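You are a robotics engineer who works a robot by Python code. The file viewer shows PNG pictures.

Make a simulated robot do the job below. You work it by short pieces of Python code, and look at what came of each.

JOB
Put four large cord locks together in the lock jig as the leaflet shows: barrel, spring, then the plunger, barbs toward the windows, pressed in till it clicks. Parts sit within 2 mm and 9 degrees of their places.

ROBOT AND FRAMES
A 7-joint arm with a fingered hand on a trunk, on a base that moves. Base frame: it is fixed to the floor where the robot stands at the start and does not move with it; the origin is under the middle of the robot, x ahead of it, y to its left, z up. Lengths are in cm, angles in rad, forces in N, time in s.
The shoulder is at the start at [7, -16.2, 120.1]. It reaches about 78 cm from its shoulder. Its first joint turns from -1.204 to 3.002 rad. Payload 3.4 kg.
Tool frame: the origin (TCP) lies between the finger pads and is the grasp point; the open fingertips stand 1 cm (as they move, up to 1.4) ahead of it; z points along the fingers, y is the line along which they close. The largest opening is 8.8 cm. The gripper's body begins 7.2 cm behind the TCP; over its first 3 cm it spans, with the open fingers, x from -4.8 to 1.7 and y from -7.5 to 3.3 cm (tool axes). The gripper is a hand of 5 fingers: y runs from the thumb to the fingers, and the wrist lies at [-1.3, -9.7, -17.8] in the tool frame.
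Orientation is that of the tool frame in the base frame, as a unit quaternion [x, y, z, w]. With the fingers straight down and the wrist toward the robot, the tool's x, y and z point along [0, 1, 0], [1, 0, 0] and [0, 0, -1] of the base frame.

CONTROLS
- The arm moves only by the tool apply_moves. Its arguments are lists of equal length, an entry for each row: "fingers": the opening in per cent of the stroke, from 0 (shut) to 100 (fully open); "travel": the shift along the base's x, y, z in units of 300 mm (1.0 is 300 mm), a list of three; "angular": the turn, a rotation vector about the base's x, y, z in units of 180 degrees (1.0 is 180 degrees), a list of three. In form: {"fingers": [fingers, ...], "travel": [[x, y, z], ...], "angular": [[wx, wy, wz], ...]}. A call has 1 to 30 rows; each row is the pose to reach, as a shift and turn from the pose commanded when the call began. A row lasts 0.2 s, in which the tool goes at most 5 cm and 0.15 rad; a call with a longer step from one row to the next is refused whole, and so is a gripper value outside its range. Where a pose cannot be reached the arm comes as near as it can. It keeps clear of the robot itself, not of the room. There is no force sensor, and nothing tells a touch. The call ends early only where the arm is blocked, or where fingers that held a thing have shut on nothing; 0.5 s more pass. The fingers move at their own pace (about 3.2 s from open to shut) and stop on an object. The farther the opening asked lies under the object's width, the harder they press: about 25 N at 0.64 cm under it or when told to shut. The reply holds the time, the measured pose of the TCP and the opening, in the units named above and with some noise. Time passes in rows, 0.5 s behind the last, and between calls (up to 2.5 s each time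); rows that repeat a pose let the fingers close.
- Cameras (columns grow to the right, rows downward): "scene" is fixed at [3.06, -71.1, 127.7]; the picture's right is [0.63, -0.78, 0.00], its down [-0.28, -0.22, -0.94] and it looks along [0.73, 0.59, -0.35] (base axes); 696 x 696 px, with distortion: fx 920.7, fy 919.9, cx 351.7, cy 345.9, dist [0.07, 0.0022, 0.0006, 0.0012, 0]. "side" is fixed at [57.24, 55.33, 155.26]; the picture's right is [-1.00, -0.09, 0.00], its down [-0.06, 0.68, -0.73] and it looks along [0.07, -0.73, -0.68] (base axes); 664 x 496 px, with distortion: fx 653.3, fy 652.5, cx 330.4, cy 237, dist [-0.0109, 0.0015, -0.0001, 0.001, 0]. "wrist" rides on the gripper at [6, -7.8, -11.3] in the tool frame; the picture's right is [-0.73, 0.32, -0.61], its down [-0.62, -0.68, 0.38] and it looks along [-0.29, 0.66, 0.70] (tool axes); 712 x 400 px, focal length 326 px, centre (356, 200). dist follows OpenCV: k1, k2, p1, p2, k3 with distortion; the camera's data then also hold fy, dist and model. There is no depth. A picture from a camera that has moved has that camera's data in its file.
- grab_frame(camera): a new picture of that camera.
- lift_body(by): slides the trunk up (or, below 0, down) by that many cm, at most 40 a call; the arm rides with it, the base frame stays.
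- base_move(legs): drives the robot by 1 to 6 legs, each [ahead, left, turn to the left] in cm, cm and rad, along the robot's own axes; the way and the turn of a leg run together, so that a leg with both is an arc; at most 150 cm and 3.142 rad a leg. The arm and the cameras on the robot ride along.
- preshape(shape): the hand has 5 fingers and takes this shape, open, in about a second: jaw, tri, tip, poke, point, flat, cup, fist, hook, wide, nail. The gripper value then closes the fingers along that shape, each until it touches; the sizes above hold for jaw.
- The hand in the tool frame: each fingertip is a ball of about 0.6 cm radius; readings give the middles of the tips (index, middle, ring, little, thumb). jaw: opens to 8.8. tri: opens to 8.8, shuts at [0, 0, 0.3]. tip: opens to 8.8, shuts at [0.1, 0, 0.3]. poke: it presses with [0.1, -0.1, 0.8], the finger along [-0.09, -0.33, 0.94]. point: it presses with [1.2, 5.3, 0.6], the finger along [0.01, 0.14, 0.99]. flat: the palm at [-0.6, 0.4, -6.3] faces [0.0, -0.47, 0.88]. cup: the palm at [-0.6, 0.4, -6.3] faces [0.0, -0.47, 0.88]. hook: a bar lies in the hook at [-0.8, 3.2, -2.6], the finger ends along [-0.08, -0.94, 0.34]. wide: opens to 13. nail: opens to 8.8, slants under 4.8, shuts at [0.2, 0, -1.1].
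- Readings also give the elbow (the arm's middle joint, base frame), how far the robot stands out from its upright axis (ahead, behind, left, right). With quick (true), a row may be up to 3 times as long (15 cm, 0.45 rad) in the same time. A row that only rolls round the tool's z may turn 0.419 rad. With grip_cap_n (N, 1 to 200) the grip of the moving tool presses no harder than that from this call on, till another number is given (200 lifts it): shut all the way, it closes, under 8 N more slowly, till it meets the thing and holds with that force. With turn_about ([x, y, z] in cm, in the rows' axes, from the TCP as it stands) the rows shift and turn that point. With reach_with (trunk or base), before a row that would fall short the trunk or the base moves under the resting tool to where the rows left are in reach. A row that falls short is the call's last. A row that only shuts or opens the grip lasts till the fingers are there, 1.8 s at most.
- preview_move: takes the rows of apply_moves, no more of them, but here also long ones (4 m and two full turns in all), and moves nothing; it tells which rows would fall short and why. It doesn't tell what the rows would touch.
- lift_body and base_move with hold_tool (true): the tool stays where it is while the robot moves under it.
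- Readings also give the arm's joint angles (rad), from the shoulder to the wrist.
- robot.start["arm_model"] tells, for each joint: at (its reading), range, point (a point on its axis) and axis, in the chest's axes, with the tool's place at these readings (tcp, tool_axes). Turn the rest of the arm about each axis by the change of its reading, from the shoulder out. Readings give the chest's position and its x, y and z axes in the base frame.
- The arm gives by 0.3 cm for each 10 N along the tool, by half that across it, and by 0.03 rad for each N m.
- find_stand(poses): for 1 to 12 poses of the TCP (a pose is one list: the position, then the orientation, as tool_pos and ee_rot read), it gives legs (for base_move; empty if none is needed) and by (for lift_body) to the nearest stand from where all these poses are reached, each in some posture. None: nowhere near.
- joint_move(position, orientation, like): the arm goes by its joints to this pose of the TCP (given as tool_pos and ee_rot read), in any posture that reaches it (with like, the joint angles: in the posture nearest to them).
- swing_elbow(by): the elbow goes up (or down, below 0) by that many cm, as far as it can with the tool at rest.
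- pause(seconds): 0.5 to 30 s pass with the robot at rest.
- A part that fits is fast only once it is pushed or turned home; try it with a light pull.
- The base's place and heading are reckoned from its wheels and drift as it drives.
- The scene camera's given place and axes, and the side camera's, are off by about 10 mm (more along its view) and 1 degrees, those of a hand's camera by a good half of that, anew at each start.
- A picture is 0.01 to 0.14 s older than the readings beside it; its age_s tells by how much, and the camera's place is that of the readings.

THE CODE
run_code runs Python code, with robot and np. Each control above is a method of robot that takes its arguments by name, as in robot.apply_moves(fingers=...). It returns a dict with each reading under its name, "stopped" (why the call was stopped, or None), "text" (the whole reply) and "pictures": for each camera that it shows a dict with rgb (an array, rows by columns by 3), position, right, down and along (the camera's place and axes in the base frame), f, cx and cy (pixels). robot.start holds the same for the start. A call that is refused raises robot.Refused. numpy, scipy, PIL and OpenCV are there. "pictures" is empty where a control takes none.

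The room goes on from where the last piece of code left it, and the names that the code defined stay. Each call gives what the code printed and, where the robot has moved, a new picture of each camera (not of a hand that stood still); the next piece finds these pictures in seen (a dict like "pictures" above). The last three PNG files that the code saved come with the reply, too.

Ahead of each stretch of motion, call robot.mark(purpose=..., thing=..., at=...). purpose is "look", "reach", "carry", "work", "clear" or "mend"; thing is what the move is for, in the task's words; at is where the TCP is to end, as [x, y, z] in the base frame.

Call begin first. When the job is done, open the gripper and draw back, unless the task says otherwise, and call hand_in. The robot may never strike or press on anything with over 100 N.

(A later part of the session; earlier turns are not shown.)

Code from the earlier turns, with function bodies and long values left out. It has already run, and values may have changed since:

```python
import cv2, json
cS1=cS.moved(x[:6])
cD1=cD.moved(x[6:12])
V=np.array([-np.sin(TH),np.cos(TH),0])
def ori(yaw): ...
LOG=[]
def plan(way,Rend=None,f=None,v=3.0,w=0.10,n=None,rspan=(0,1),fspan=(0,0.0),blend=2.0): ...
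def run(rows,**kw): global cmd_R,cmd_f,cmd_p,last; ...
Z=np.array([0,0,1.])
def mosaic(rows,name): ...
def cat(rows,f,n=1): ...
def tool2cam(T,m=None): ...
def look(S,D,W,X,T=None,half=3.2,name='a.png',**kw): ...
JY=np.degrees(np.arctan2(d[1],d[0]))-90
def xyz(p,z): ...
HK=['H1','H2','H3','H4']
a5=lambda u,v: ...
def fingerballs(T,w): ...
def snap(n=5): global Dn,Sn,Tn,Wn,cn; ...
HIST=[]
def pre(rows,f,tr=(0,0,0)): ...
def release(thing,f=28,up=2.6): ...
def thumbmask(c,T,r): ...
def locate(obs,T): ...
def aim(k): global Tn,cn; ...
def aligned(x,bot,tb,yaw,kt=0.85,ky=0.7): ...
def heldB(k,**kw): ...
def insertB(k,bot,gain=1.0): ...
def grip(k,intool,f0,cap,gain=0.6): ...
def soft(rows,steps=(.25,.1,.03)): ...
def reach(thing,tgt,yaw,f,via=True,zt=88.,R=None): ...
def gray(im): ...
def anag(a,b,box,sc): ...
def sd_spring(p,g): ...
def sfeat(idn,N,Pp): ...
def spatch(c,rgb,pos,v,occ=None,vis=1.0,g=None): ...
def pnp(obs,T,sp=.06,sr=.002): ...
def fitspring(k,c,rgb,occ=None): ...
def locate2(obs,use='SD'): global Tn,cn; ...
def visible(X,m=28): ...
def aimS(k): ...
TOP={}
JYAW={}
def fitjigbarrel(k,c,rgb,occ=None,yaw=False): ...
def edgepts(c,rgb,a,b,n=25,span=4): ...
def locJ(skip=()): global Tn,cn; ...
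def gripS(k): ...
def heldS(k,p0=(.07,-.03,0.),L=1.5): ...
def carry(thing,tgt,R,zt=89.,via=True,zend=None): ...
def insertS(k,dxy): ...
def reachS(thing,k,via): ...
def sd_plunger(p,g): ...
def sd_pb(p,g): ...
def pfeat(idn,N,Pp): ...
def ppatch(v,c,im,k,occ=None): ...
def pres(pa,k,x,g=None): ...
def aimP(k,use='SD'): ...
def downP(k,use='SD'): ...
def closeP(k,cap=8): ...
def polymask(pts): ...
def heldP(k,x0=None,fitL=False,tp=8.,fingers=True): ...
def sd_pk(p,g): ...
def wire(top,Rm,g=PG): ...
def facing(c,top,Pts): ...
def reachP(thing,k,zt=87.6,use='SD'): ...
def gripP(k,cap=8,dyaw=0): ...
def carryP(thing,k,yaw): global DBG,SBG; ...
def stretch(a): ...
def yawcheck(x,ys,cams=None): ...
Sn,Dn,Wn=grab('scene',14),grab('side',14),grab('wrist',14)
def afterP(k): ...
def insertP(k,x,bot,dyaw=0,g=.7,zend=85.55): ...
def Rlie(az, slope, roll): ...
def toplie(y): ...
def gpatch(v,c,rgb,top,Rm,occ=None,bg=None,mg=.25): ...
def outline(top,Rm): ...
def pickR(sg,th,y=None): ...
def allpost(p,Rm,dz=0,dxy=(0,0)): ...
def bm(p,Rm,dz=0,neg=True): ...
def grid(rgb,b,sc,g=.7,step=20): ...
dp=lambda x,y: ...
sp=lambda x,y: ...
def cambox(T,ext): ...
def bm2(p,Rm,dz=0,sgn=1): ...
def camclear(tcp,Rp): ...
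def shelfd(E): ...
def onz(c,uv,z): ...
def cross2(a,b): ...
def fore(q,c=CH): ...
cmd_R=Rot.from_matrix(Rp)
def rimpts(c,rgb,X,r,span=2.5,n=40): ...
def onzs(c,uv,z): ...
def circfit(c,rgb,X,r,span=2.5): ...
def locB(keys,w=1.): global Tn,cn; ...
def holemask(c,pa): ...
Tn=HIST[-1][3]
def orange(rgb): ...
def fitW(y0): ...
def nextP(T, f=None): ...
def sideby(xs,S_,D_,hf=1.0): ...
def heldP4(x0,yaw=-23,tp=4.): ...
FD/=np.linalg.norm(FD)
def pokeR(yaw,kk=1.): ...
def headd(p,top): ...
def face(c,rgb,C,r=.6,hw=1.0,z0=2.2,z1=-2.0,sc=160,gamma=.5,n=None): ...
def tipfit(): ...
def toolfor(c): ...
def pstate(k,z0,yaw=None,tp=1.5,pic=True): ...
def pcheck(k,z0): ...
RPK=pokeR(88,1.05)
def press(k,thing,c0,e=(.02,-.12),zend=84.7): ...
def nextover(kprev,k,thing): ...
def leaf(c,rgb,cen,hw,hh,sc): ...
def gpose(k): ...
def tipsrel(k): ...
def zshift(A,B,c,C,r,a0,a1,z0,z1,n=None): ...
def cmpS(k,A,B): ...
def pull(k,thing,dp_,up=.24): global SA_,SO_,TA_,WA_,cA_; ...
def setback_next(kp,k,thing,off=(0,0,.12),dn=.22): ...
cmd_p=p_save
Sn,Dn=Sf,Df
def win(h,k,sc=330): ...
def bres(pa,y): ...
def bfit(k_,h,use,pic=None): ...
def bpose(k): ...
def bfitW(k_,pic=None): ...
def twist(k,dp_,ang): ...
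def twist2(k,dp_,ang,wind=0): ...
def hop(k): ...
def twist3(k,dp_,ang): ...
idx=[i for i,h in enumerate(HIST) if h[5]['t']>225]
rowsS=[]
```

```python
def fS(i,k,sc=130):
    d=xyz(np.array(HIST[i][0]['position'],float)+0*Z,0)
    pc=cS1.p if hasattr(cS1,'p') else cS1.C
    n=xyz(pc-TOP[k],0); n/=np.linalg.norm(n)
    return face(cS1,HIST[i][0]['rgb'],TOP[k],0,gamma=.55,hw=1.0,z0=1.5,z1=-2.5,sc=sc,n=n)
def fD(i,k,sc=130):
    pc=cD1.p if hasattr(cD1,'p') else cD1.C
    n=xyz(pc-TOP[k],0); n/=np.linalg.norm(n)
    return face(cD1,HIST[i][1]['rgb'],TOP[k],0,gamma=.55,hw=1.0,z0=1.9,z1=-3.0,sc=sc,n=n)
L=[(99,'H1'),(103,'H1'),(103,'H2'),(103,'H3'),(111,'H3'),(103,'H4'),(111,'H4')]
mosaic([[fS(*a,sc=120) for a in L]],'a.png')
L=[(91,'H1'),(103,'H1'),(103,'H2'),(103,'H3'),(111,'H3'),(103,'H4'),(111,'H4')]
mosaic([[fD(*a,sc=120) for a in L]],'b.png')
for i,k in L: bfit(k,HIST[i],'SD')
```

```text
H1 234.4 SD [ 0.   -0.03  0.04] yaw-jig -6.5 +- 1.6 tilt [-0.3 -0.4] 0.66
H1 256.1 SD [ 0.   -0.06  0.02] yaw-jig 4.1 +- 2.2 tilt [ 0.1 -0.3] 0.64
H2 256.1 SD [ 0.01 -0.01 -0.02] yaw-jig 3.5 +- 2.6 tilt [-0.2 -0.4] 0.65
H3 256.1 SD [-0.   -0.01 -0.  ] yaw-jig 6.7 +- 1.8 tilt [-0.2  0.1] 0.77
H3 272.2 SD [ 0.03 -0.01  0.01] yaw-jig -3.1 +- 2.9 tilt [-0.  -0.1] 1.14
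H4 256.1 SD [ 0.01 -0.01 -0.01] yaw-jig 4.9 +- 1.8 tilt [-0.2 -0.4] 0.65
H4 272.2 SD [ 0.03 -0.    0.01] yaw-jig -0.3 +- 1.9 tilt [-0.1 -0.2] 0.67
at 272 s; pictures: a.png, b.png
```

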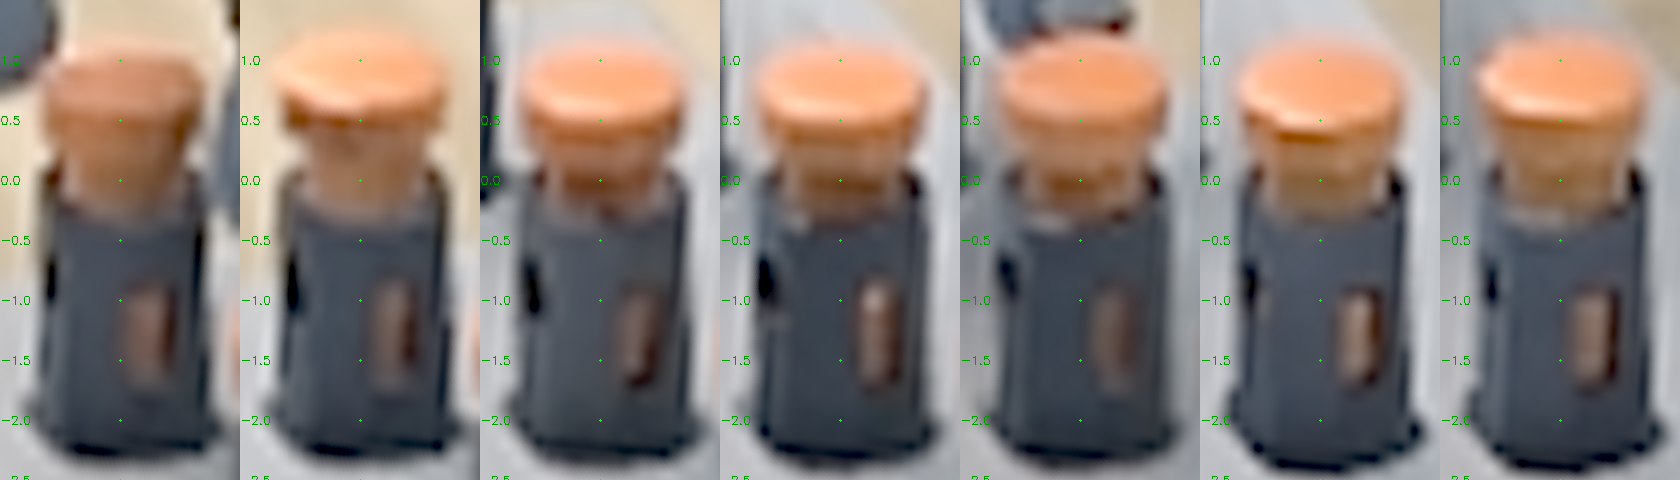

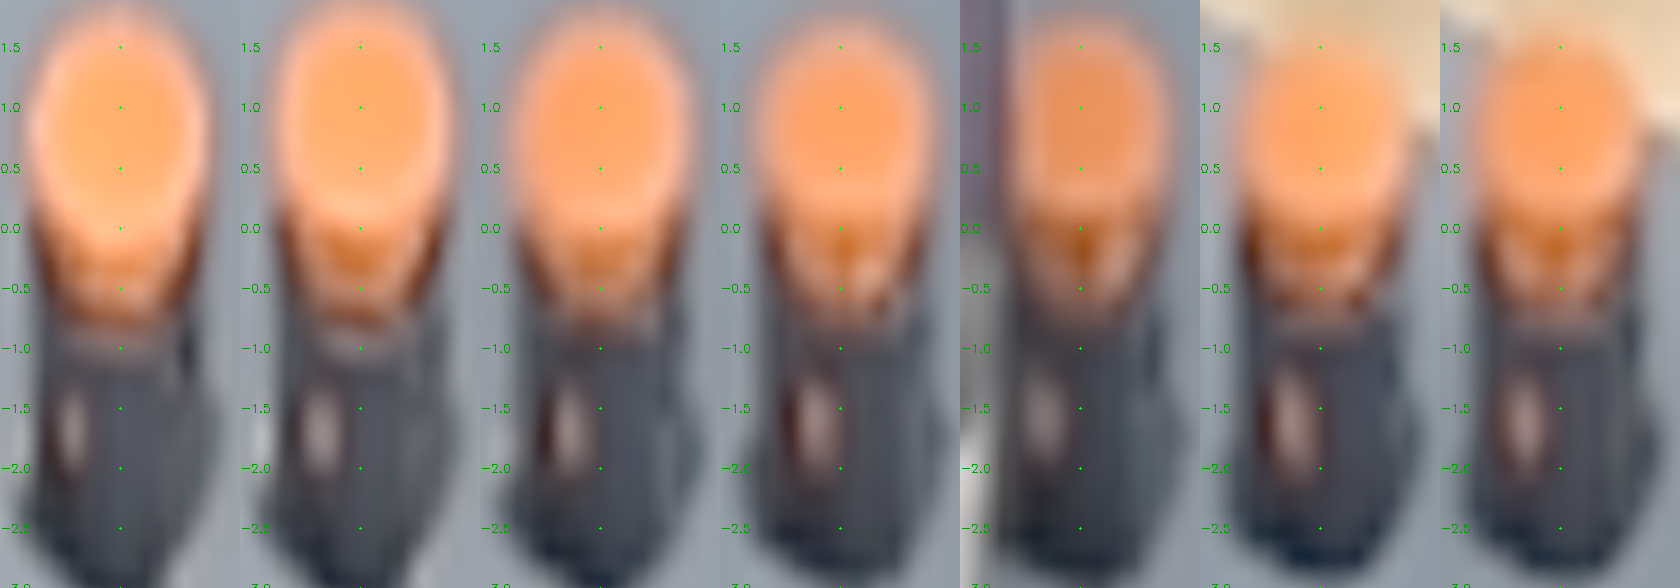

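```python
print([(i,h[5]['t'],h[5]['shape'],np.round(h[5]['tool_pos'],1).tolist()) for i,h in enumerate(HIST) if i>=40])
```

```text
[(40, 126.2, 'tip', [69.8, -25.5, 83.5]), (41, 127.6, 'tip', [69.9, -25.3, 83.2]), (42, 131.9, 'tip', [68.3, 3.5, 87.3]), (43, 132.9, 'tip', [68.3, 3.2, 86.9]), (44, 134.4, 'tip', [68.3, 3.4, 86.1]), (45, 135.3, 'tip', [68.2, 3.4, 85.7]), (46, 137.1, 'tip', [68.3, 3.3, 87.4]), (47, 141.0, 'tip', [68.0, -29.8, 83.4]), (48, 143.0, 'tip', [68.2, -30.0, 83.3]), (49, 147.4, 'tip', [66.5, -1.4, 87.1]), (50, 148.7, 'tip', [66.4, -1.1, 86.9]), (51, 150.1, 'tip', [66.5, -1.2, 86.0]), (52, 152.8, 'tip', [66.4, -1.2, 87.6]), (53, 156.5, 'tip', [66.1, -34.7, 83.5]), (54, 158.6, 'tip', [66.2, -34.7, 83.2]), (55, 162.9, 'tip', [64.7, -5.7, 87.2]), (56, 163.7, 'tip', [64.8, -5.5, 87.0]), (57, 165.4, 'tip', [64.8, -5.4, 85.7]), (58, 167.2, 'tip', [64.9, -5.5, 87.7]), (59, 171.2, 'tip', [64.4, -39.2, 83.7]), (60, 172.6, 'tip', [64.4, -39.3, 83.3]), (61, 174.4, 'tip', [63.9, -31.4, 88.0]), (62, 174.4, 'tip', [63.9, -31.4, 88.0]), (63, 177.2, 'tip', [64.4, -38.5, 88.2]), (64, 178.9, 'tip', [63.4, -39.0, 82.7]), (65, 181.0, 'tip', [63.5, -38.6, 82.2]), (66, 182.1, 'tip', [63.5, -39.0, 83.1]), (67, 183.6, 'tip', [63.5, -39.0, 83.1]), (68, 189.7, 'tip', [63.6, -10.3, 86.5]), (69, 190.8, 'tip', [63.7, -10.1, 86.1]), (70, 192.5, 'tip', [63.4, -10.1, 85.3]), (71, 193.3, 'tip', [63.5, -10.2, 85.2]), (72, 197.0, 'tip', [63.2, -10.2, 88.6]), (73, 198.6, 'poke', [63.2, -10.2, 88.6]), (74, 201.1, 'poke', [63.2, -10.6, 86.1]), (75, 202.6, 'poke', [63.2, -10.4, 86.0]), (76, 204.9, 'poke', [65.2, -5.9, 87.4]), (77, 207.4, 'poke', [65.0, -6.0, 85.8]), (78, 209.6, 'poke', [66.8, -1.4, 87.2]), (79, 211.8, 'poke', [66.6, -1.6, 85.7]), (80, 213.0, 'poke', [66.6, -1.5, 85.6]),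 (81, 214.9, 'poke', [68.5, 3.2, 87.4]), (82, 214.9, 'poke', [68.5, 3.2, 87.4]), (83, 217.3, 'poke', [68.5, 3.5, 85.8]), (84, 218.4, 'poke', [68.3, 3.3, 85.8]), (85, 219.4, 'poke', [68.4, 3.1, 85.7]), (86, 222.8, 'poke', [63.2, -10.4, 86.4]), (87, 224.7, 'poke', [63.1, -10.4, 85.7]), (88, 228.1, 'tip', [62.9, -10.2, 87.1]), (89, 231.7, 'tip', [63.0, -10.0, 85.2]), (90, 233.5, 'tip', [62.9, -10.1, 85.1]), (91, 234.4, 'tip', [62.9, -10.1, 85.1]), (92, 237.3, 'tip', [64.8, -5.6, 85.2]), (93, 238.8, 'tip', [64.8, -5.5, 85.1]), (94, 239.6, 'tip', [64.7, -5.5, 85.3]), (95, 242.6, 'tip', [66.6, -1.1, 85.2]), (96, 244.3, 'tip', [66.6, -1.3, 85.1]), (97, 245.2, 'tip', [66.6, -1.3, 85.1]), (98, 245.6, 'tip', [66.6, -1.3, 85.1]), (99, 248.8, 'tip', [68.4, 3.2, 85.2]), (100, 250.5, 'tip', [68.2, 3.3, 85.0]), (101, 251.2, 'tip', [68.1, 3.2, 85.1]), (102, 252.0, 'tip', [68.2, 3.2, 85.3]), (103, 256.1, 'tip', [57.0, -6.1, 95.1]), (104, 258.5, 'tip', [63.0, -10.3, 84.4]), (105, 261.5, 'tip', [62.9, -10.2, 84.2]), (106, 261.5, 'tip', [62.9, -10.2, 84.2]), (107, 264.8, 'tip', [63.0, -10.2, 84.3]), (108, 267.0, 'tip', [64.7, -5.6, 84.3]), (109, 267.0, 'tip', [64.7, -5.6, 84.3]), (110, 270.1, 'tip', [64.8, -5.6, 84.2]), (111, 272.2, 'tip', [66.6, -1.3, 84.4])]
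at 272 s; pictures: none, as the robot has not moved
```

```python
def fS2(i,k,sc=75):
    pc=cS1.p if hasattr(cS1,'p') else cS1.C
    n=xyz(pc-TOP[k],0); n/=np.linalg.norm(n)
    return face(cS1,HIST[i][0]['rgb'],TOP[k],0,gamma=.55,hw=1.0,z0=2.8,z1=-2.4,sc=sc,n=n)
mosaic([[fS2(i,'H1') for i in (61,73,82,83,84,85,86,88,91,103,107)],[fS2(i,'H4') for i in (73,74,75,77,82,87,88,95,103,108,111)]],'a.png')
mosaic([[fS2(i,'H3') for i in (61,73,76,77,79,82,85,99,103,109,111)],[fS2(i,'H2') for i in (61,73,78,79,80,82,85,88,99,103,111)]],'b.png')
```

```text
at 272 s; pictures: a.png, b.png
```

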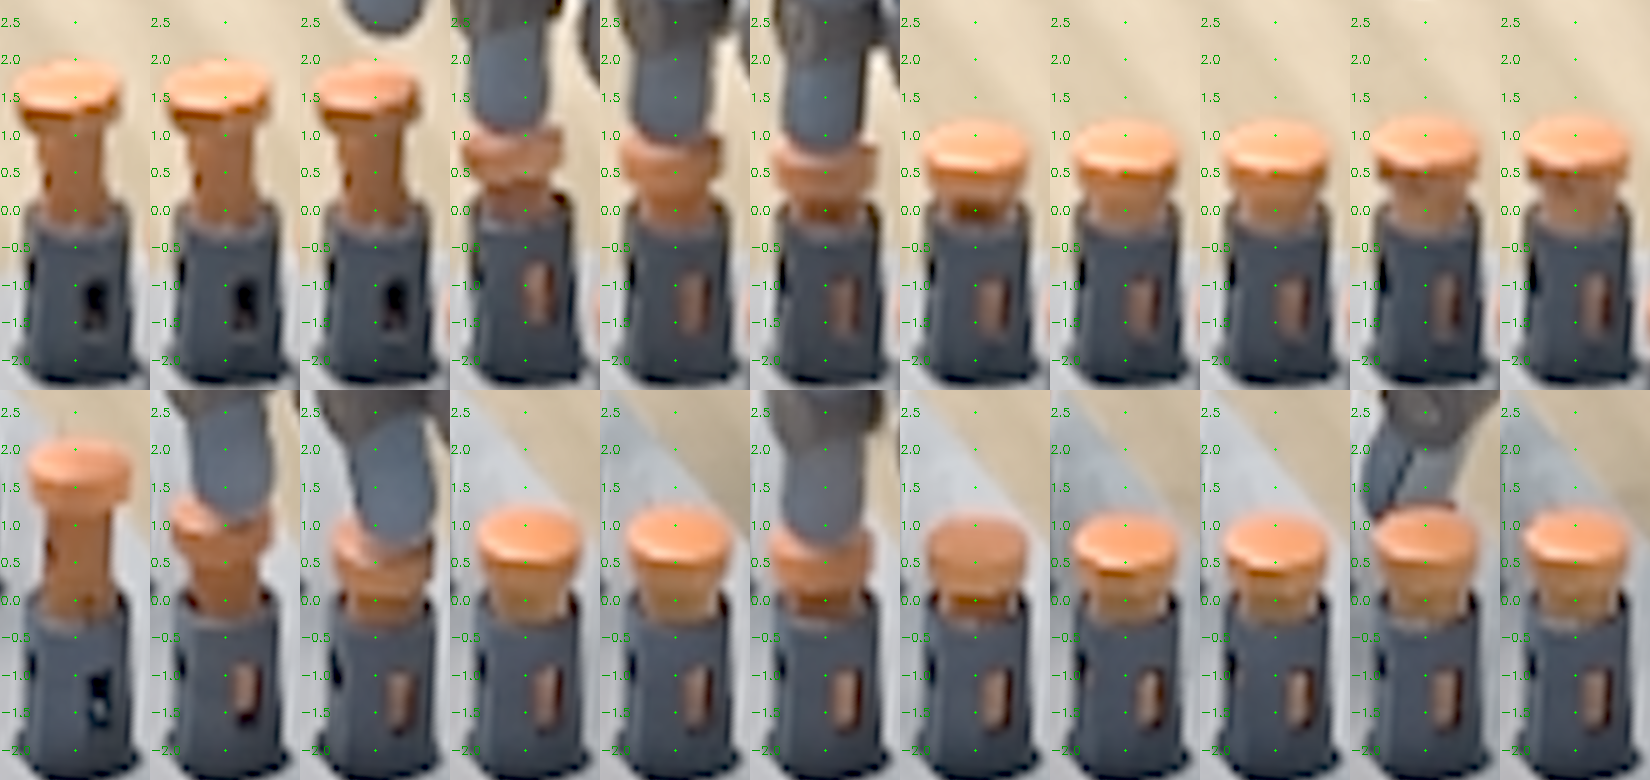

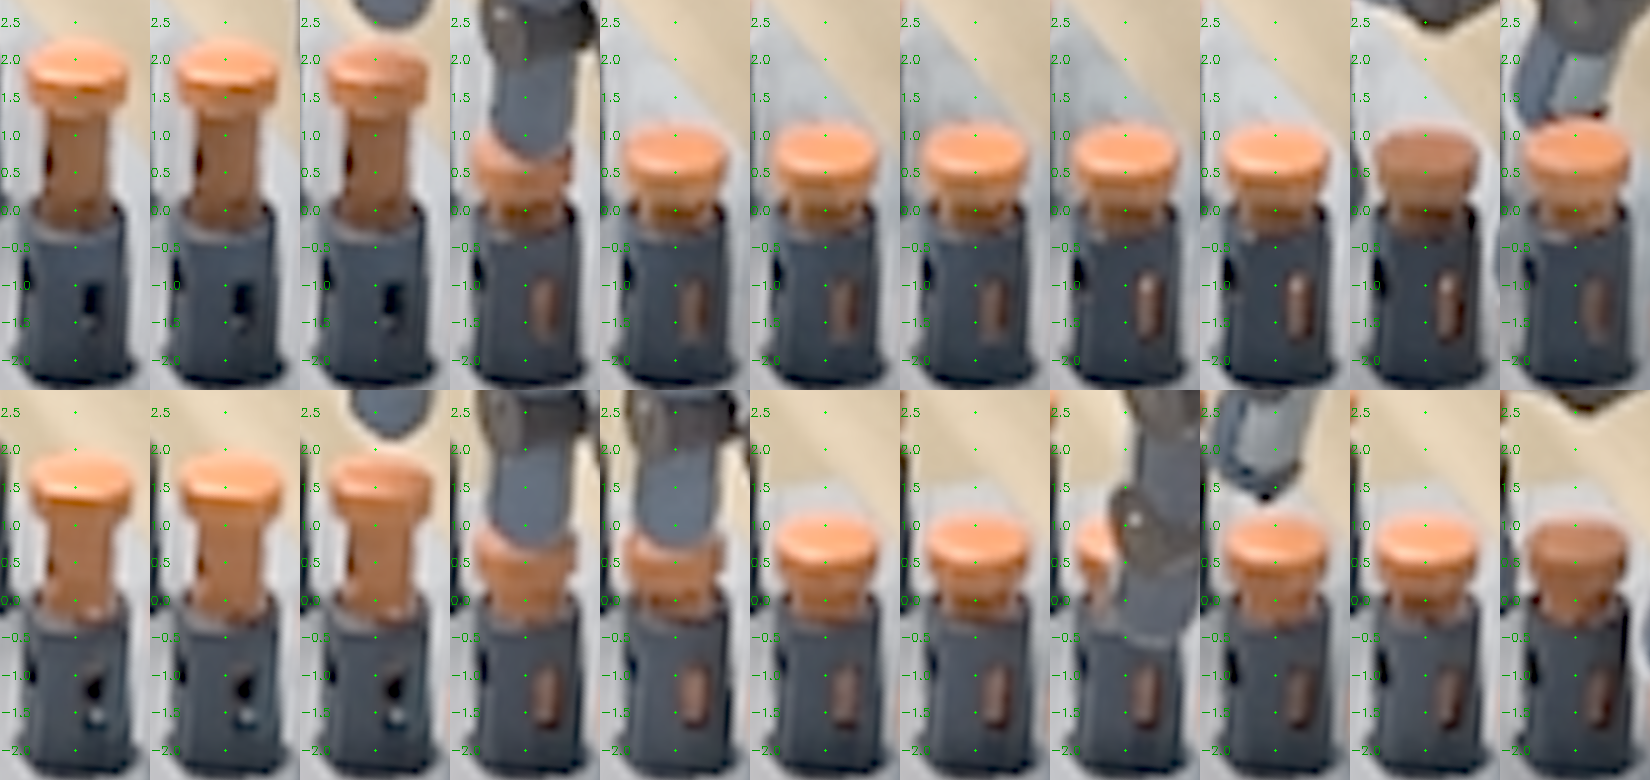

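```python
def fW(i,k,sc=260,hw=.5,z0=-.45,z1=-1.95,gain=None):
    h=HIST[i]; c=tool2cam(h[3]); n=-V; e1=np.cross(Z,n); a=np.arange(-hw,hw,1/sc); z=np.arange(z0,z1,-1/sc)
    G=TOP[k]+n*.62+a[None,:,None]*e1+z[:,None,None]*Z; uv=c.proj(G.reshape(-1,3)).reshape(len(z),len(a),2).astype(np.float32)
    o=cv2.remap(np.asarray(h[2]['rgb'],np.float32),uv[...,0],uv[...,1],cv2.INTER_LANCZOS4)
    m=np.percentile(o[len(z)//4:len(z)//2,len(a)//3:2*len(a)//3,0],99)*1.1
    return (np.clip(o/m,0,1)**.9*255).astype(np.uint8)
mosaic([[fW(*a) for a in [(89,'H4'),(104,'H4'),(106,'H4'),(107,'H4'),(95,'H2'),(111,'H2')]],[fW(*a) for a in [(92,'H3'),(109,'H3'),(110,'H3'),(99,'H1'),(100,'H1'),(102,'H1')]]],'a.png')
```

```text
at 272 s; pictures: a.png
```

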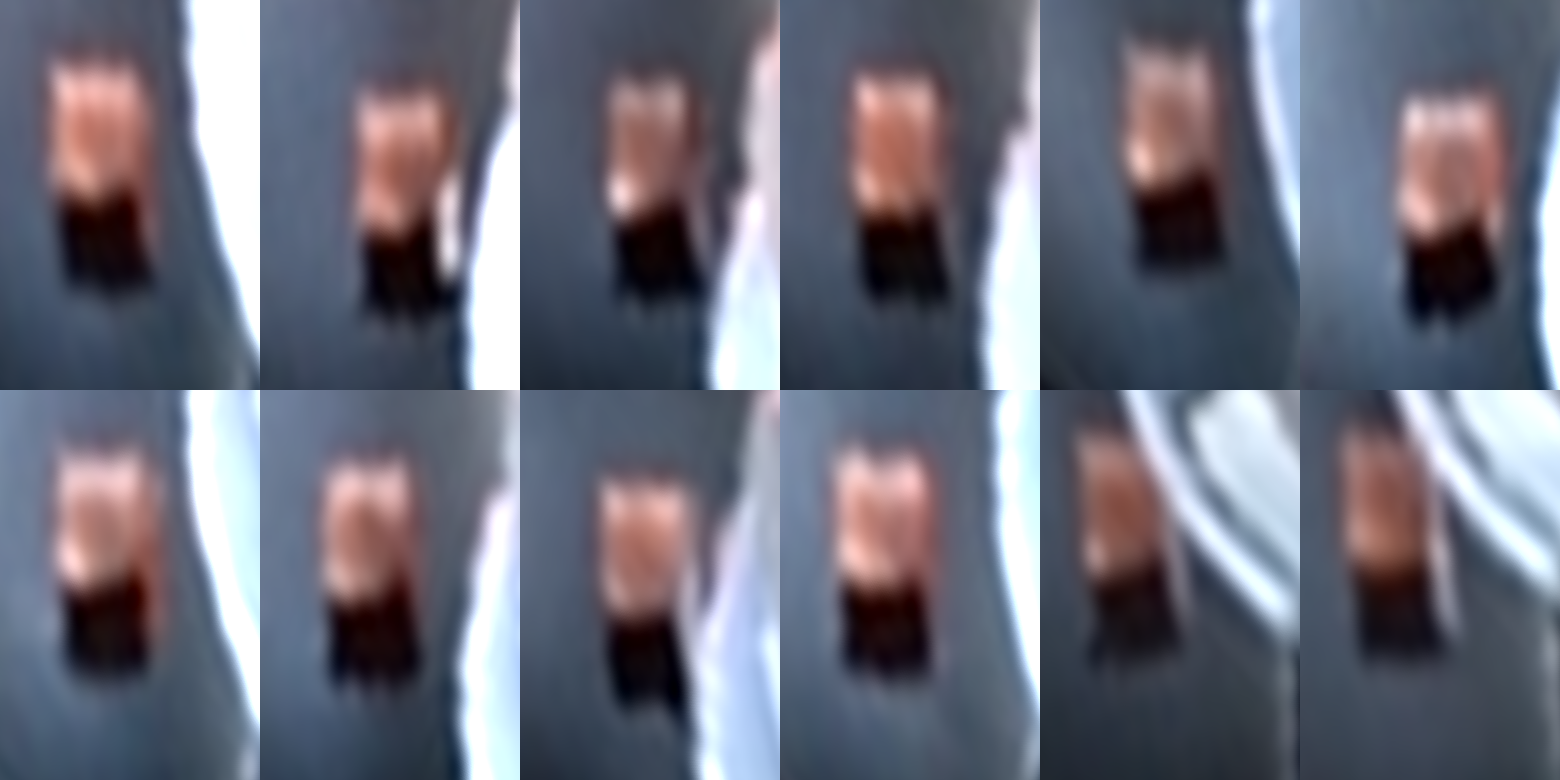

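```python
keep=(Sn,Dn,Tn)
for k,ids in [('H4',(77,79,82,85,95,99,103,108,110,111)),('H3',(79,82,85,99,103,111)),('H2',(82,85,99,103)),('H1',(86,88,91,103,104,107))]:
    for i in ids:
        Sn,Dn,Tn=HIST[i][0],HIST[i][1],HIST[i][3]; print(i,HIST[i][5]['t'],end=' '); pstate(k,85.04,pic=False)
Sn,Dn,Tn=keep
for c,R_,r in LOG:
    if 199<r['t']<226: print(r['t'],c.round(2),(np.array(r['tool_pos'])-c).round(2),r['fingertips'][0])
```

```text
77 207.4 H4 top-mouth [-0.01 -0.09  0.92] z 85.11 tilt [ 1.4 -1.5] rms 0.82
79 211.8 H4 top-mouth [-0.02 -0.08  0.93] z 85.13 tilt [ 1.5 -2.6] rms 0.79
82 214.9 H4 top-mouth [-0.01 -0.08  0.91] z 85.11 tilt [ 1.1 -0.8] rms 0.86
85 219.4 H4 top-mouth [-0.02 -0.09  0.92] z 85.11 tilt [ 1.2 -0.6] rms 0.88
95 242.6 H4 top-mouth [-0.04 -0.03  0.83] z 85.03 tilt [ 0.9 -1.8] rms 0.86
99 248.8 H4 top-mouth [ 0.   -0.01  0.81] z 85.0 tilt [ 0.2 -1.4] rms 0.9
103 256.1 H4 top-mouth [-0.01 -0.03  0.8 ] z 85.0 tilt [ 1.3 -0.5] rms 0.96
108 267.0 H4 top-mouth [-0.05 -0.03  0.91] z 85.1 tilt [ 0.9 -1.4] rms 1.54
110 270.1 H4 top-mouth [-0.02 -0.04  0.9 ] z 85.09 tilt [ 1.2 -0.3] rms 1.21
111 272.2 H4 top-mouth [-0.01 -0.03  0.89] z 85.08 tilt [-0.  -0.7] rms 0.87
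79 211.8 H3 top-mouth [-0.02 -0.02  0.82] z 85.0 tilt [-1.8 -0. ] rms 1.06
82 214.9 H3 top-mouth [-0.03 -0.03  0.83] z 85.01 tilt [-0.5 -0.3] rms 0.89
85 219.4 H3 top-mouth [-0.03 -0.02  0.83] z 85.02 tilt [-0.6 -1. ] rms 0.79
99 248.8 H3 top-mouth [-0.04 -0.05  0.85] z 85.03 tilt [ 1.2 -0.9] rms 0.69
103 256.1 H3 top-mouth [-0.04 -0.05  0.84] z 85.02 tilt [-0.3 -0.3] rms 0.93
111 272.2 H3 top-mouth [-0.08 -0.09  0.92] z 85.1 tilt [ 1.  -4.1] rms 1.43
82 214.9 H2 top-mouth [ 0.03 -0.01  0.82] z 85.02 tilt [-1.9 -0.5] rms 1.29
85 219.4 H2 top-mouth [ 0.03 -0.04  0.82] z 85.02 tilt [-1.3 -1. ] rms 1.33
99 248.8 H2 top-mouth [ 0.   -0.05  0.84] z 85.03 tilt [-1.5 -0.7] rms 1.79
103 256.1 H2 top-mouth [-0.   -0.05  0.83] z 85.03 tilt [ 0.4 -1.2] rms 1.31
86 222.8 H1 top-mouth [0.03 0.   0.83] z 85.02 tilt [-1.5 -0.6] rms 0.75
88 228.1 H1 top-mouth [ 0.03 -0.01  0.88] z 85.07 tilt [0.2 0.8] rms 0.7
91 234.4 H1 top-mouth [ 0.01 -0.03  0.86] z 85.06 tilt [ 0.9 -0.4] rms 0.71
103 256.1 H1 top-mouth [-0.01 -0.04  0.93] z 85.12 tilt [-1.4 -1.7] rms 0.62
104 258.5 H1 top-mouth [-0.01 -0.04  0.92] z 85.12 tilt [-1.5 -1.9] rms 0.61
107 264.8 H1 top-mouth [-0.01 -0.04  0.92] z 85.11 tilt [-1.8 -0.7] rms 0.62
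201.1 [ 63.2  -10.58  85.72] [ 0.01 -0.    0.38] [0.23, 0.26, 0.32]
202.6 [ 63.2  -10.58  85.02] [-0.02  0.19  0.98] [0.29, -0.38, 0.13]
204.9 [65.13 -5.91 87.47] [ 0.12 -0.02 -0.09] [0.12, 0.18, 0.31]
207.4 [64.97 -6.07 84.92] [0.   0.11 0.87] [0.12, 0.18, 0.31]
209.6 [66.75 -1.42 87.18] [ 0.07 -0.01  0.01] [0.14, 0.02, 0.27]
211.8 [66.67 -1.51 84.95] [-0.05 -0.07  0.78] [0.14, 0.02, 0.27]
213.0 [66.68 -1.49 84.5 ] [-0.1   0.02  1.07] [0.15, 0.1, 0.31]
214.9 [68.29  3.19 87.25] [0.18 0.02 0.18] [0.24, -0.25, 0.11]
217.3 [68.47  3.39 84.78] [0.03 0.11 1.01] [0.19, 0.22, 0.33]
218.4 [68.39  3.06 84.78] [-0.07  0.2   1.  ] [0.19, 0.34, 0.31]
219.4 [68.36  2.89 84.56] [0.08 0.21 1.12] [0.19, 0.07, 0.33]
222.8 [ 63.18 -10.43  86.49] [-0.02  0.01 -0.11] [0.19, 0.07, 0.33]
224.7 [ 63.18 -10.48  84.74] [-0.09  0.08  0.99] [0.2, 0.19, 0.25]
at 272 s; pictures: none, as the robot has not moved
```

```python
twist3('H2',np.array([-.05,.03,-.42]),-11); tipsrel('H2')
```

```text
H2 [-0.02 -0.03  0.02] yaw-jig 7.3 +- 0.5 tilt [-2.8  1.4] per view [(np.float64(5.3), np.float64(3.3)), (np.float64(6.4), np.float64(0.6))]
t 274.8 stop None pos [66.52, -1.2, 84.05] err [0.05 0.01 0.07] rerr [ 0.12  0.34 -0.03] gap 2.38 tips [0.07, 1.69, 0.27] [0.02, -1.75, 0.22] 
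   q [1.482, 0.497, -2.101, 1.525, -0.997, 0.494, 2.171] elbow uv [ 61.4  -6.7 116.1] chest [19.56, -0.29, 120.18]
locJ [66.53 -1.25 84.06] d [ 0.03 -0.01 -0.  ] cmd-tool [-0.06  0.04 -0.08] res [] edge 0.12
H2 [-0.   -0.02  0.06] yaw-jig 1.7 +- 0.6 tilt [-2.6  0.4] per view [(np.float64(0.1), np.float64(3.4)), (np.float64(1.6), np.float64(0.5))]
H2 [-0.01 -0.03  0.07] yaw-jig 1.9 +- 0.5 tilt [-2.6  0.4] per view [(np.float64(-1.1), np.float64(3.4)), (np.float64(1.7), np.float64(0.5))]
tips rel mouth [array([-0.03,  1.66, -0.4 ]), array([-0.04, -1.78, -0.35])]
at 275 s; pictures: scene, wrist, side, a.png, b.png
```

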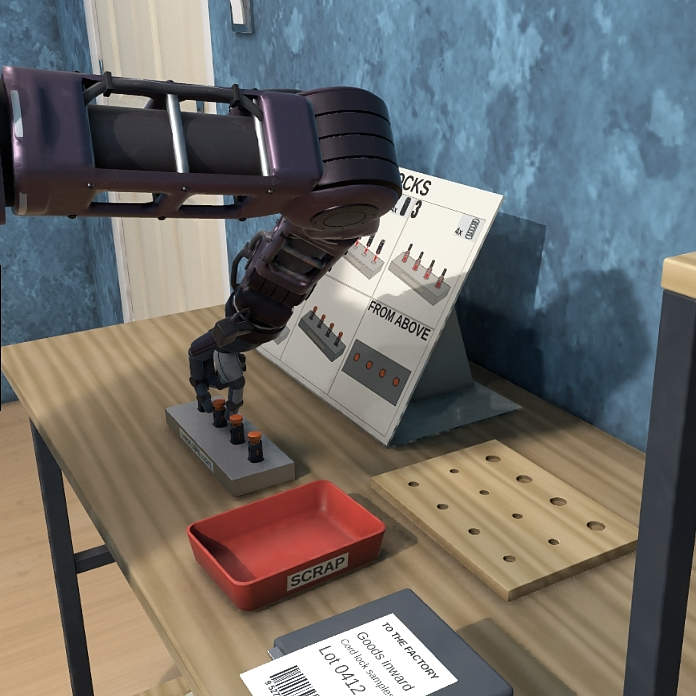

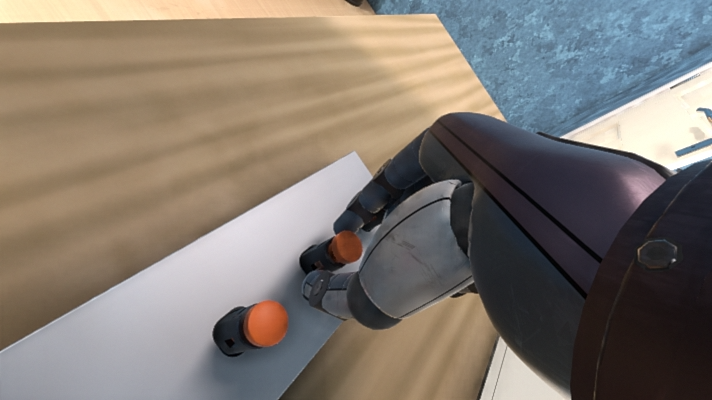

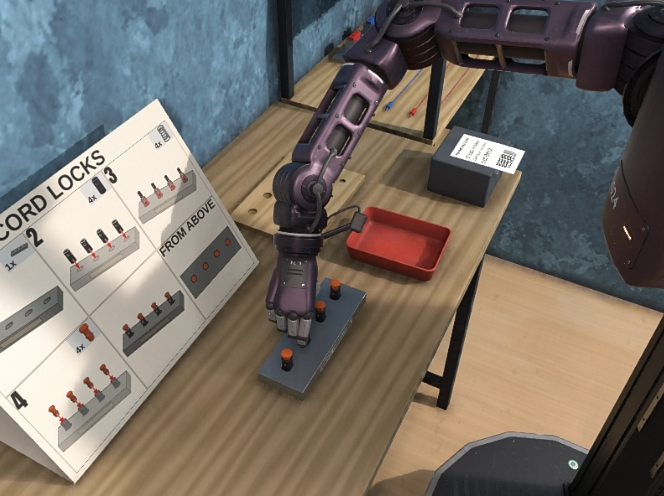

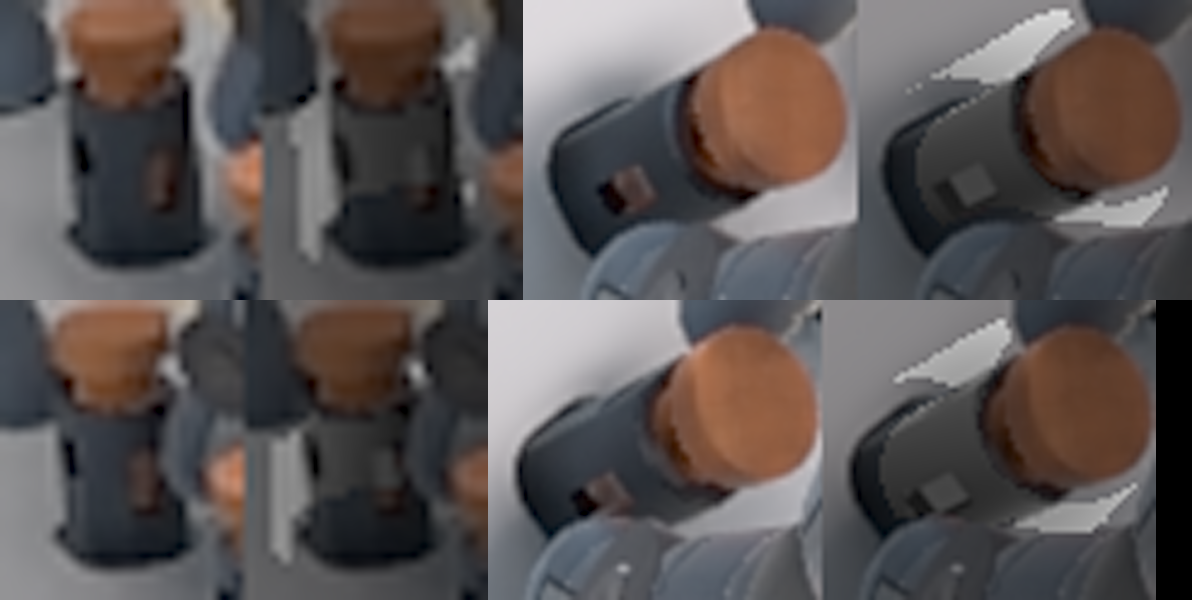

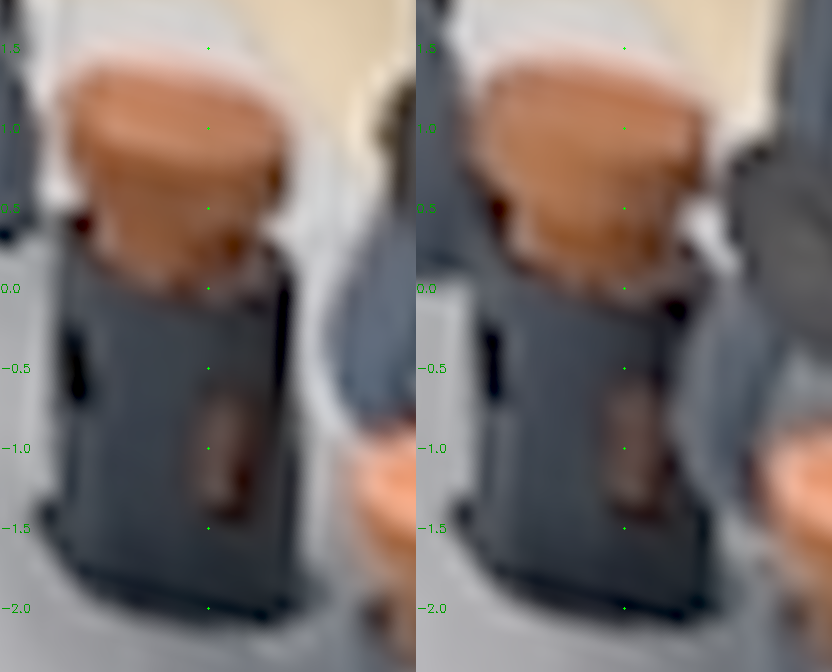

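```python
print(FD, RPK.as_quat(), (RPK*cmd_R.inv()).as_rotvec())
for i in range(73,88):
    h=HIST[i]; t=np.array(h[5]['fingertips'][0]); b=h[3][0]+h[3][1]@t; k=min(HK,key=lambda k:np.linalg.norm(TOP[k][:2]-b[:2]))
    c=[l for l in LOG if l[2]['t']<=h[5]['t']+.01][-1]
    print(i,k,'ball-mouth',(b-TOP[k]).round(2),'cmd ball',(c[0]+c[1].apply([.15,.15,.32])-TOP[k]).round(2),t)
```

```text
[-0.08997301 -0.32990104  0.93971813] [ 0.01716029  0.98311229  0.17658698 -0.04486417] [ 0.35593609  0.08713071 -0.01725755]
73 H4 ball-mouth [-0.05  0.25  4.19] cmd ball [-0.01  0.13  4.03] [0.21 0.29 0.32]
74 H4 ball-mouth [-0.08 -0.08  1.69] cmd ball [ 0.03 -0.21  1.26] [0.23 0.26 0.32]
75 H4 ball-mouth [-0.18 -0.54  1.57] cmd ball [ 0.03 -0.21  0.56] [ 0.29 -0.38  0.13]
76 H3 ball-mouth [ 0.27 -0.01  2.99] cmd ball [0.16 0.02 3.06] [0.12 0.18 0.31]
77 H3 ball-mouth [ 0.07 -0.03  1.35] cmd ball [-0.   -0.13  0.5 ] [0.12 0.18 0.31]
78 H2 ball-mouth [ 0.13 -0.17  2.76] cmd ball [0.07 0.05 2.76] [0.14 0.02 0.27]
79 H2 ball-mouth [-0.05 -0.15  1.32] cmd ball [-0.02 -0.04  0.52] [0.14 0.02 0.27]
80 H2 ball-mouth [-0.08 -0.03  1.19] cmd ball [-0.01 -0.02  0.07] [0.15 0.1  0.31]
81 H1 ball-mouth [-0.05 -0.3   3.04] cmd ball [-0.16  0.19  2.82] [ 0.24 -0.25  0.11]
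82 H1 ball-mouth [-0.05 -0.3   3.04] cmd ball [-0.16  0.19  2.82] [ 0.24 -0.25  0.11]
83 H1 ball-mouth [0.04 0.56 1.39] cmd ball [0.02 0.39 0.35] [0.19 0.22 0.33]
84 H1 ball-mouth [-0.1   0.38  1.42] cmd ball [-0.06  0.06  0.35] [0.19 0.34 0.31]
85 H1 ball-mouth [-0.05  0.04  1.25] cmd ball [-0.09 -0.11  0.13] [0.19 0.07 0.33]
86 H4 ball-mouth [-0.06 -0.11  1.97] cmd ball [ 0.   -0.04  2.07] [0.19 0.07 0.33]
87 H4 ball-mouth [-0.11  0.    1.38] cmd ball [ 0.   -0.09  0.32] [0.2  0.19 0.25]
at 275 s; pictures: none, as the robot has not moved
```

```python
BALL=np.array([.15,.15,.32]); RPK=pokeR(88,1.05)
tg=toolfor(TOP['H1']+[0,-.05,3.5])
rows=plan([xyz(cmd_p,87.6),tg],RPK,27,v=1.5,w=.11,blend=1.3,rspan=(.3,1))
pv=robot.preview_move(**rows)['text']; print(pv[:40],len(rows['fingers'])); assert pv.startswith('every')
robot.mark(purpose='reach',thing='head of the first plunger',at=tg.round(1).tolist())
run(rows,grip_cap_n=200)
last=robot.preshape(shape='poke'); cmd_f=100.; print(last['fingertips'],last['tool_pos'])
snap(12); locJ(skip=HK); tp_=tipfit(); print((tp_-TOP['H1']).round(2))
for k in HK: pstate(k,85.08,pic=False)
for k in HK: bfit(k,HIST[-1],'SD')
for k in HK[:3]: bfit(k,HIST[-1],'W')
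look(Sn,Dn,Wn,TOP['H1']+1.2*Z,Tn,half=4,name='a.png')
```

```text
every row is in reach
fingertips at the  8
t 276.8 stop None pos [68.35, 2.89, 87.99] err [-0.1  -0.06  0.06] rerr [0.05 0.12 0.04] gap 2.11 tips [-0.02, 1.81, 0.34] [0.0, -1.93, 0.34] 
   q [1.243, 0.525, -1.71, 1.342, -0.691, 0.688, 1.812] elbow uv [ 60.1  -7.5 110.8] chest [19.63, -0.21, 120.27]
[[0.09, 0.68, 0.4], [-0.73, -0.33, -3.39], [-2.12, -0.59, -4.23], [-3.28, -0.68, -4.69], [0.89, 0.21, -3.11]] [68.44, 2.99, 88.02]
locJ [68.48  2.96 87.99] d [ 0.07 -0.05 -0.02] cmd-tool [-0.04 -0.02 -0.07] res [] edge 0.23
tip [68.39  3.64 87.91] read [68.39  3.74 87.86] in tool [0.1  0.6  0.32] [array([ 0.4, -0.3]), array([0.3, 0.3])] 0.6189117215989053
[0.11 0.39 3.72]
H1 top-mouth [ 0.   -0.03  0.92] z 85.11 tilt [-0.4 -1.5] rms 0.76
H2 top-mouth [ 0.02 -0.03  0.84] z 85.04 tilt [-2.4 -0.9] rms 1.32
H3 top-mouth [-0.02 -0.04  0.89] z 85.07 tilt [-0.8 -2. ] rms 0.7
H4 top-mouth [-0.01 -0.04  0.89] z 85.09 tilt [ 0.9 -1.9] rms 0.91
H1 278.4 SD [-0.03 -0.09  0.03] yaw-jig 4.1 +- 2.0 tilt [ 0.  -0.3] 0.68
H2 278.4 SD [ 0.04 -0.    0.  ] yaw-jig 0.6 +- 2.5 tilt [-0.7 -0.6] 0.59
H3 278.4 SD [0.04 0.   0.  ] yaw-jig -1.4 +- 2.3 tilt [-0.1 -0.2] 0.61
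H4 278.4 SD [ 0.02 -0.01  0.01] yaw-jig -0.4 +- 1.8 tilt [-0.2 -0.1] 0.67
H1 278.4 W [ 0.    0.12 -0.05] yaw-jig -8.8 +- 0.5 tilt [-0.2 -0.2] 1.25
H2 278.4 W [-0.04  0.03  0.03] yaw-jig -0.2 +- 1.0 tilt [0.3 0.2] 0.9
Traceback (most recent call last):
  File "code176", line 11, in <module>
    for k in HK[:3]: bfit(k,HIST[-1],'W')
                     ~~~~^^^^^^^^^^^^^^^^
  File "code155", line 18, in bfit
    ps.append(Patch(c,im['rgb'],sd_barrel,BG,x[:3],2.0,rbase=.75 if v!='W' else 0,occ=occ,ss=4 if v!='W' else 3,sig=PSF[v],bg=None if bg is None else bg['rgb']))
              ~~~~~^^^^^^^^^^^^^^^^^^^^^^^^^^^^^^^^^^^^^^^^^^^^^^^^^^^^^^^^^^^^^^^^^^^^^^^^^^^^^^^^^^^^^^^^^^^^^^^^^^^^^^^^^^^^^^^^^^^^^^^^^^^^^^^^^^^^^^^^^^^^^
  File "code16", line 41, in __init__
    s.m=hull(cam,pos,1.05,0.2,-vis,b)
        ~~~~^^^^^^^^^^^^^^^^^^^^^^^^^
  File "code16", line 36, in hull
    m=np.zeros((box[3]-box[1],box[2]-box[0]),np.uint8); cv2.fillConvexPoly(m,cv2.convexHull(((uv-box[:2])*16).astype(np.int32)),1,shift=4); return m>0
ValueError: negative dimensions are not allowed
at 278 s; pictures: scene, wrist, side
```

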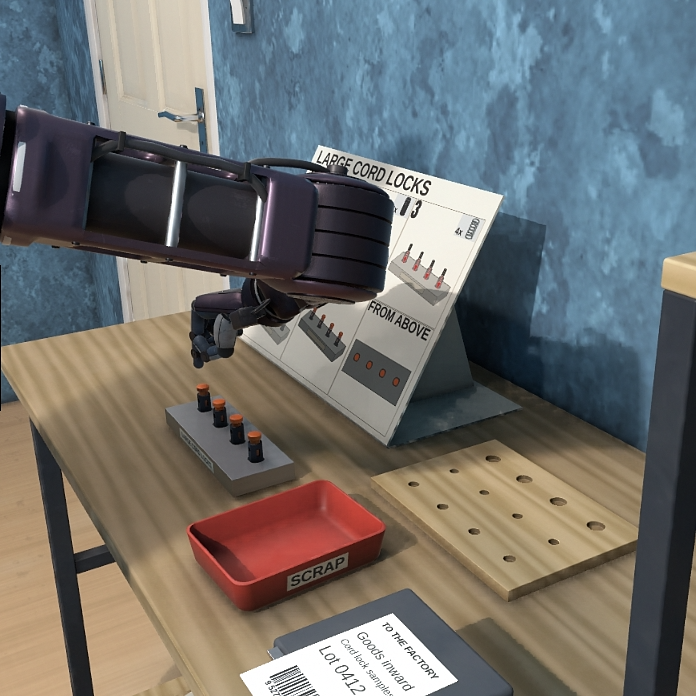

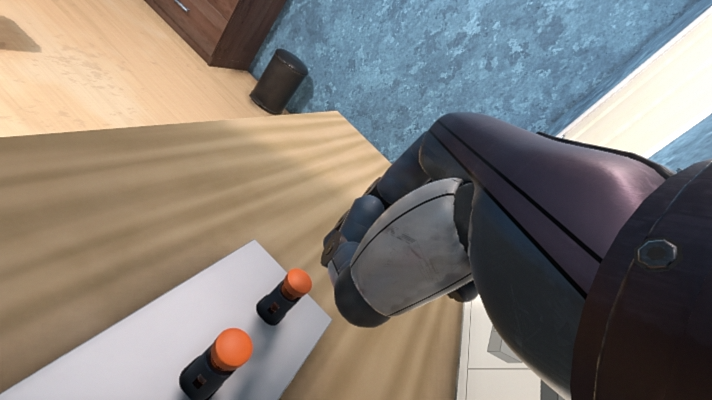

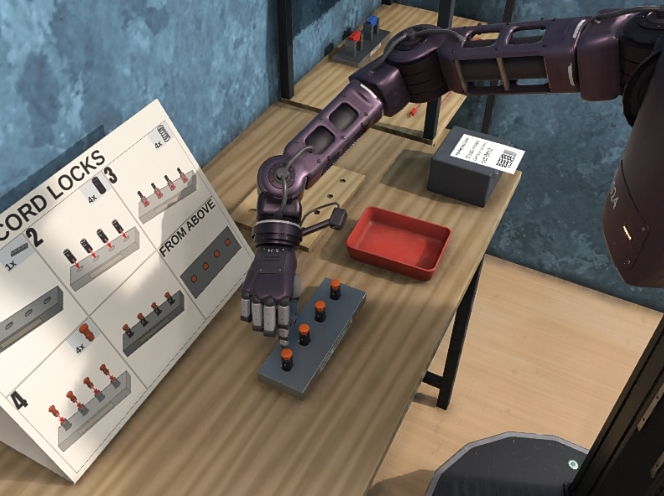

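```python
print(JYAW); JYAW0=dict(JYAW)
for y0 in (0,4,7):
    JYAW['H1']=JY+y0; bfit('H1',HIST[-1],'W')
for k,y0 in zip(HK,(4,1,0,0)): JYAW[k]=JY+y0
tg=toolfor(TOP['H1']+[-.04,-.25,.92+.54+.45])
rows=plan([tg],None,v=.8)
run(rows); snap(8); locJ(skip=HK); print(last['fingertips'][0]); tp_=tipfit(); print((tp_-TOP['H1']).round(2))
look(Sn,Dn,Wn,TOP['H1']+1.0*Z,Tn,half=3,name='a.png')
```

```text
{'H1': -24.0, 'H2': -23.9, 'H3': -22.6, 'H4': -21.8}
H1 278.4 W [ 0.    0.13 -0.08] yaw-jig -9.5 +- 0.4 tilt [-0.4 -0.4] 1.19
H1 278.4 W [-0.05  0.09 -0.01] yaw-jig 3.3 +- 0.5 tilt [0.1 0.6] 1.4
H1 278.4 W [-0.05  0.12 -0.02] yaw-jig 6.2 +- 0.4 tilt [-1.4  1.9] 1.41
t 279.5 stop None pos [68.46, 2.74, 86.22] err [ 0.05 -0.01 -0.12] rerr [0.05 0.12 0.04] gap 0.0 tips [0.21, -0.08, 0.32] [0.51, -0.35, -3.4] 
   q [1.206, 0.515, -1.7, 1.306, -0.688, 0.693, 1.772] elbow uv [ 59.9  -7.4 109.6] chest [19.61, -0.21, 120.27]
locJ [68.44  2.74 86.33] d [0.06 0.01 0.11] cmd-tool [-0.04  0.01  0.01] res [] edge 0.35
[0.21, -0.08, 0.32]
tip [68.28  2.81 86.26] read [68.2   2.78 86.02] in tool [0.16 0.03 0.11] [array([ 0.5, -0.3]), array([0.4, 0.4])] 0.578733781798392
[ 0.   -0.44  2.06]
at 279 s; pictures: scene, wrist, side, a.png
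```

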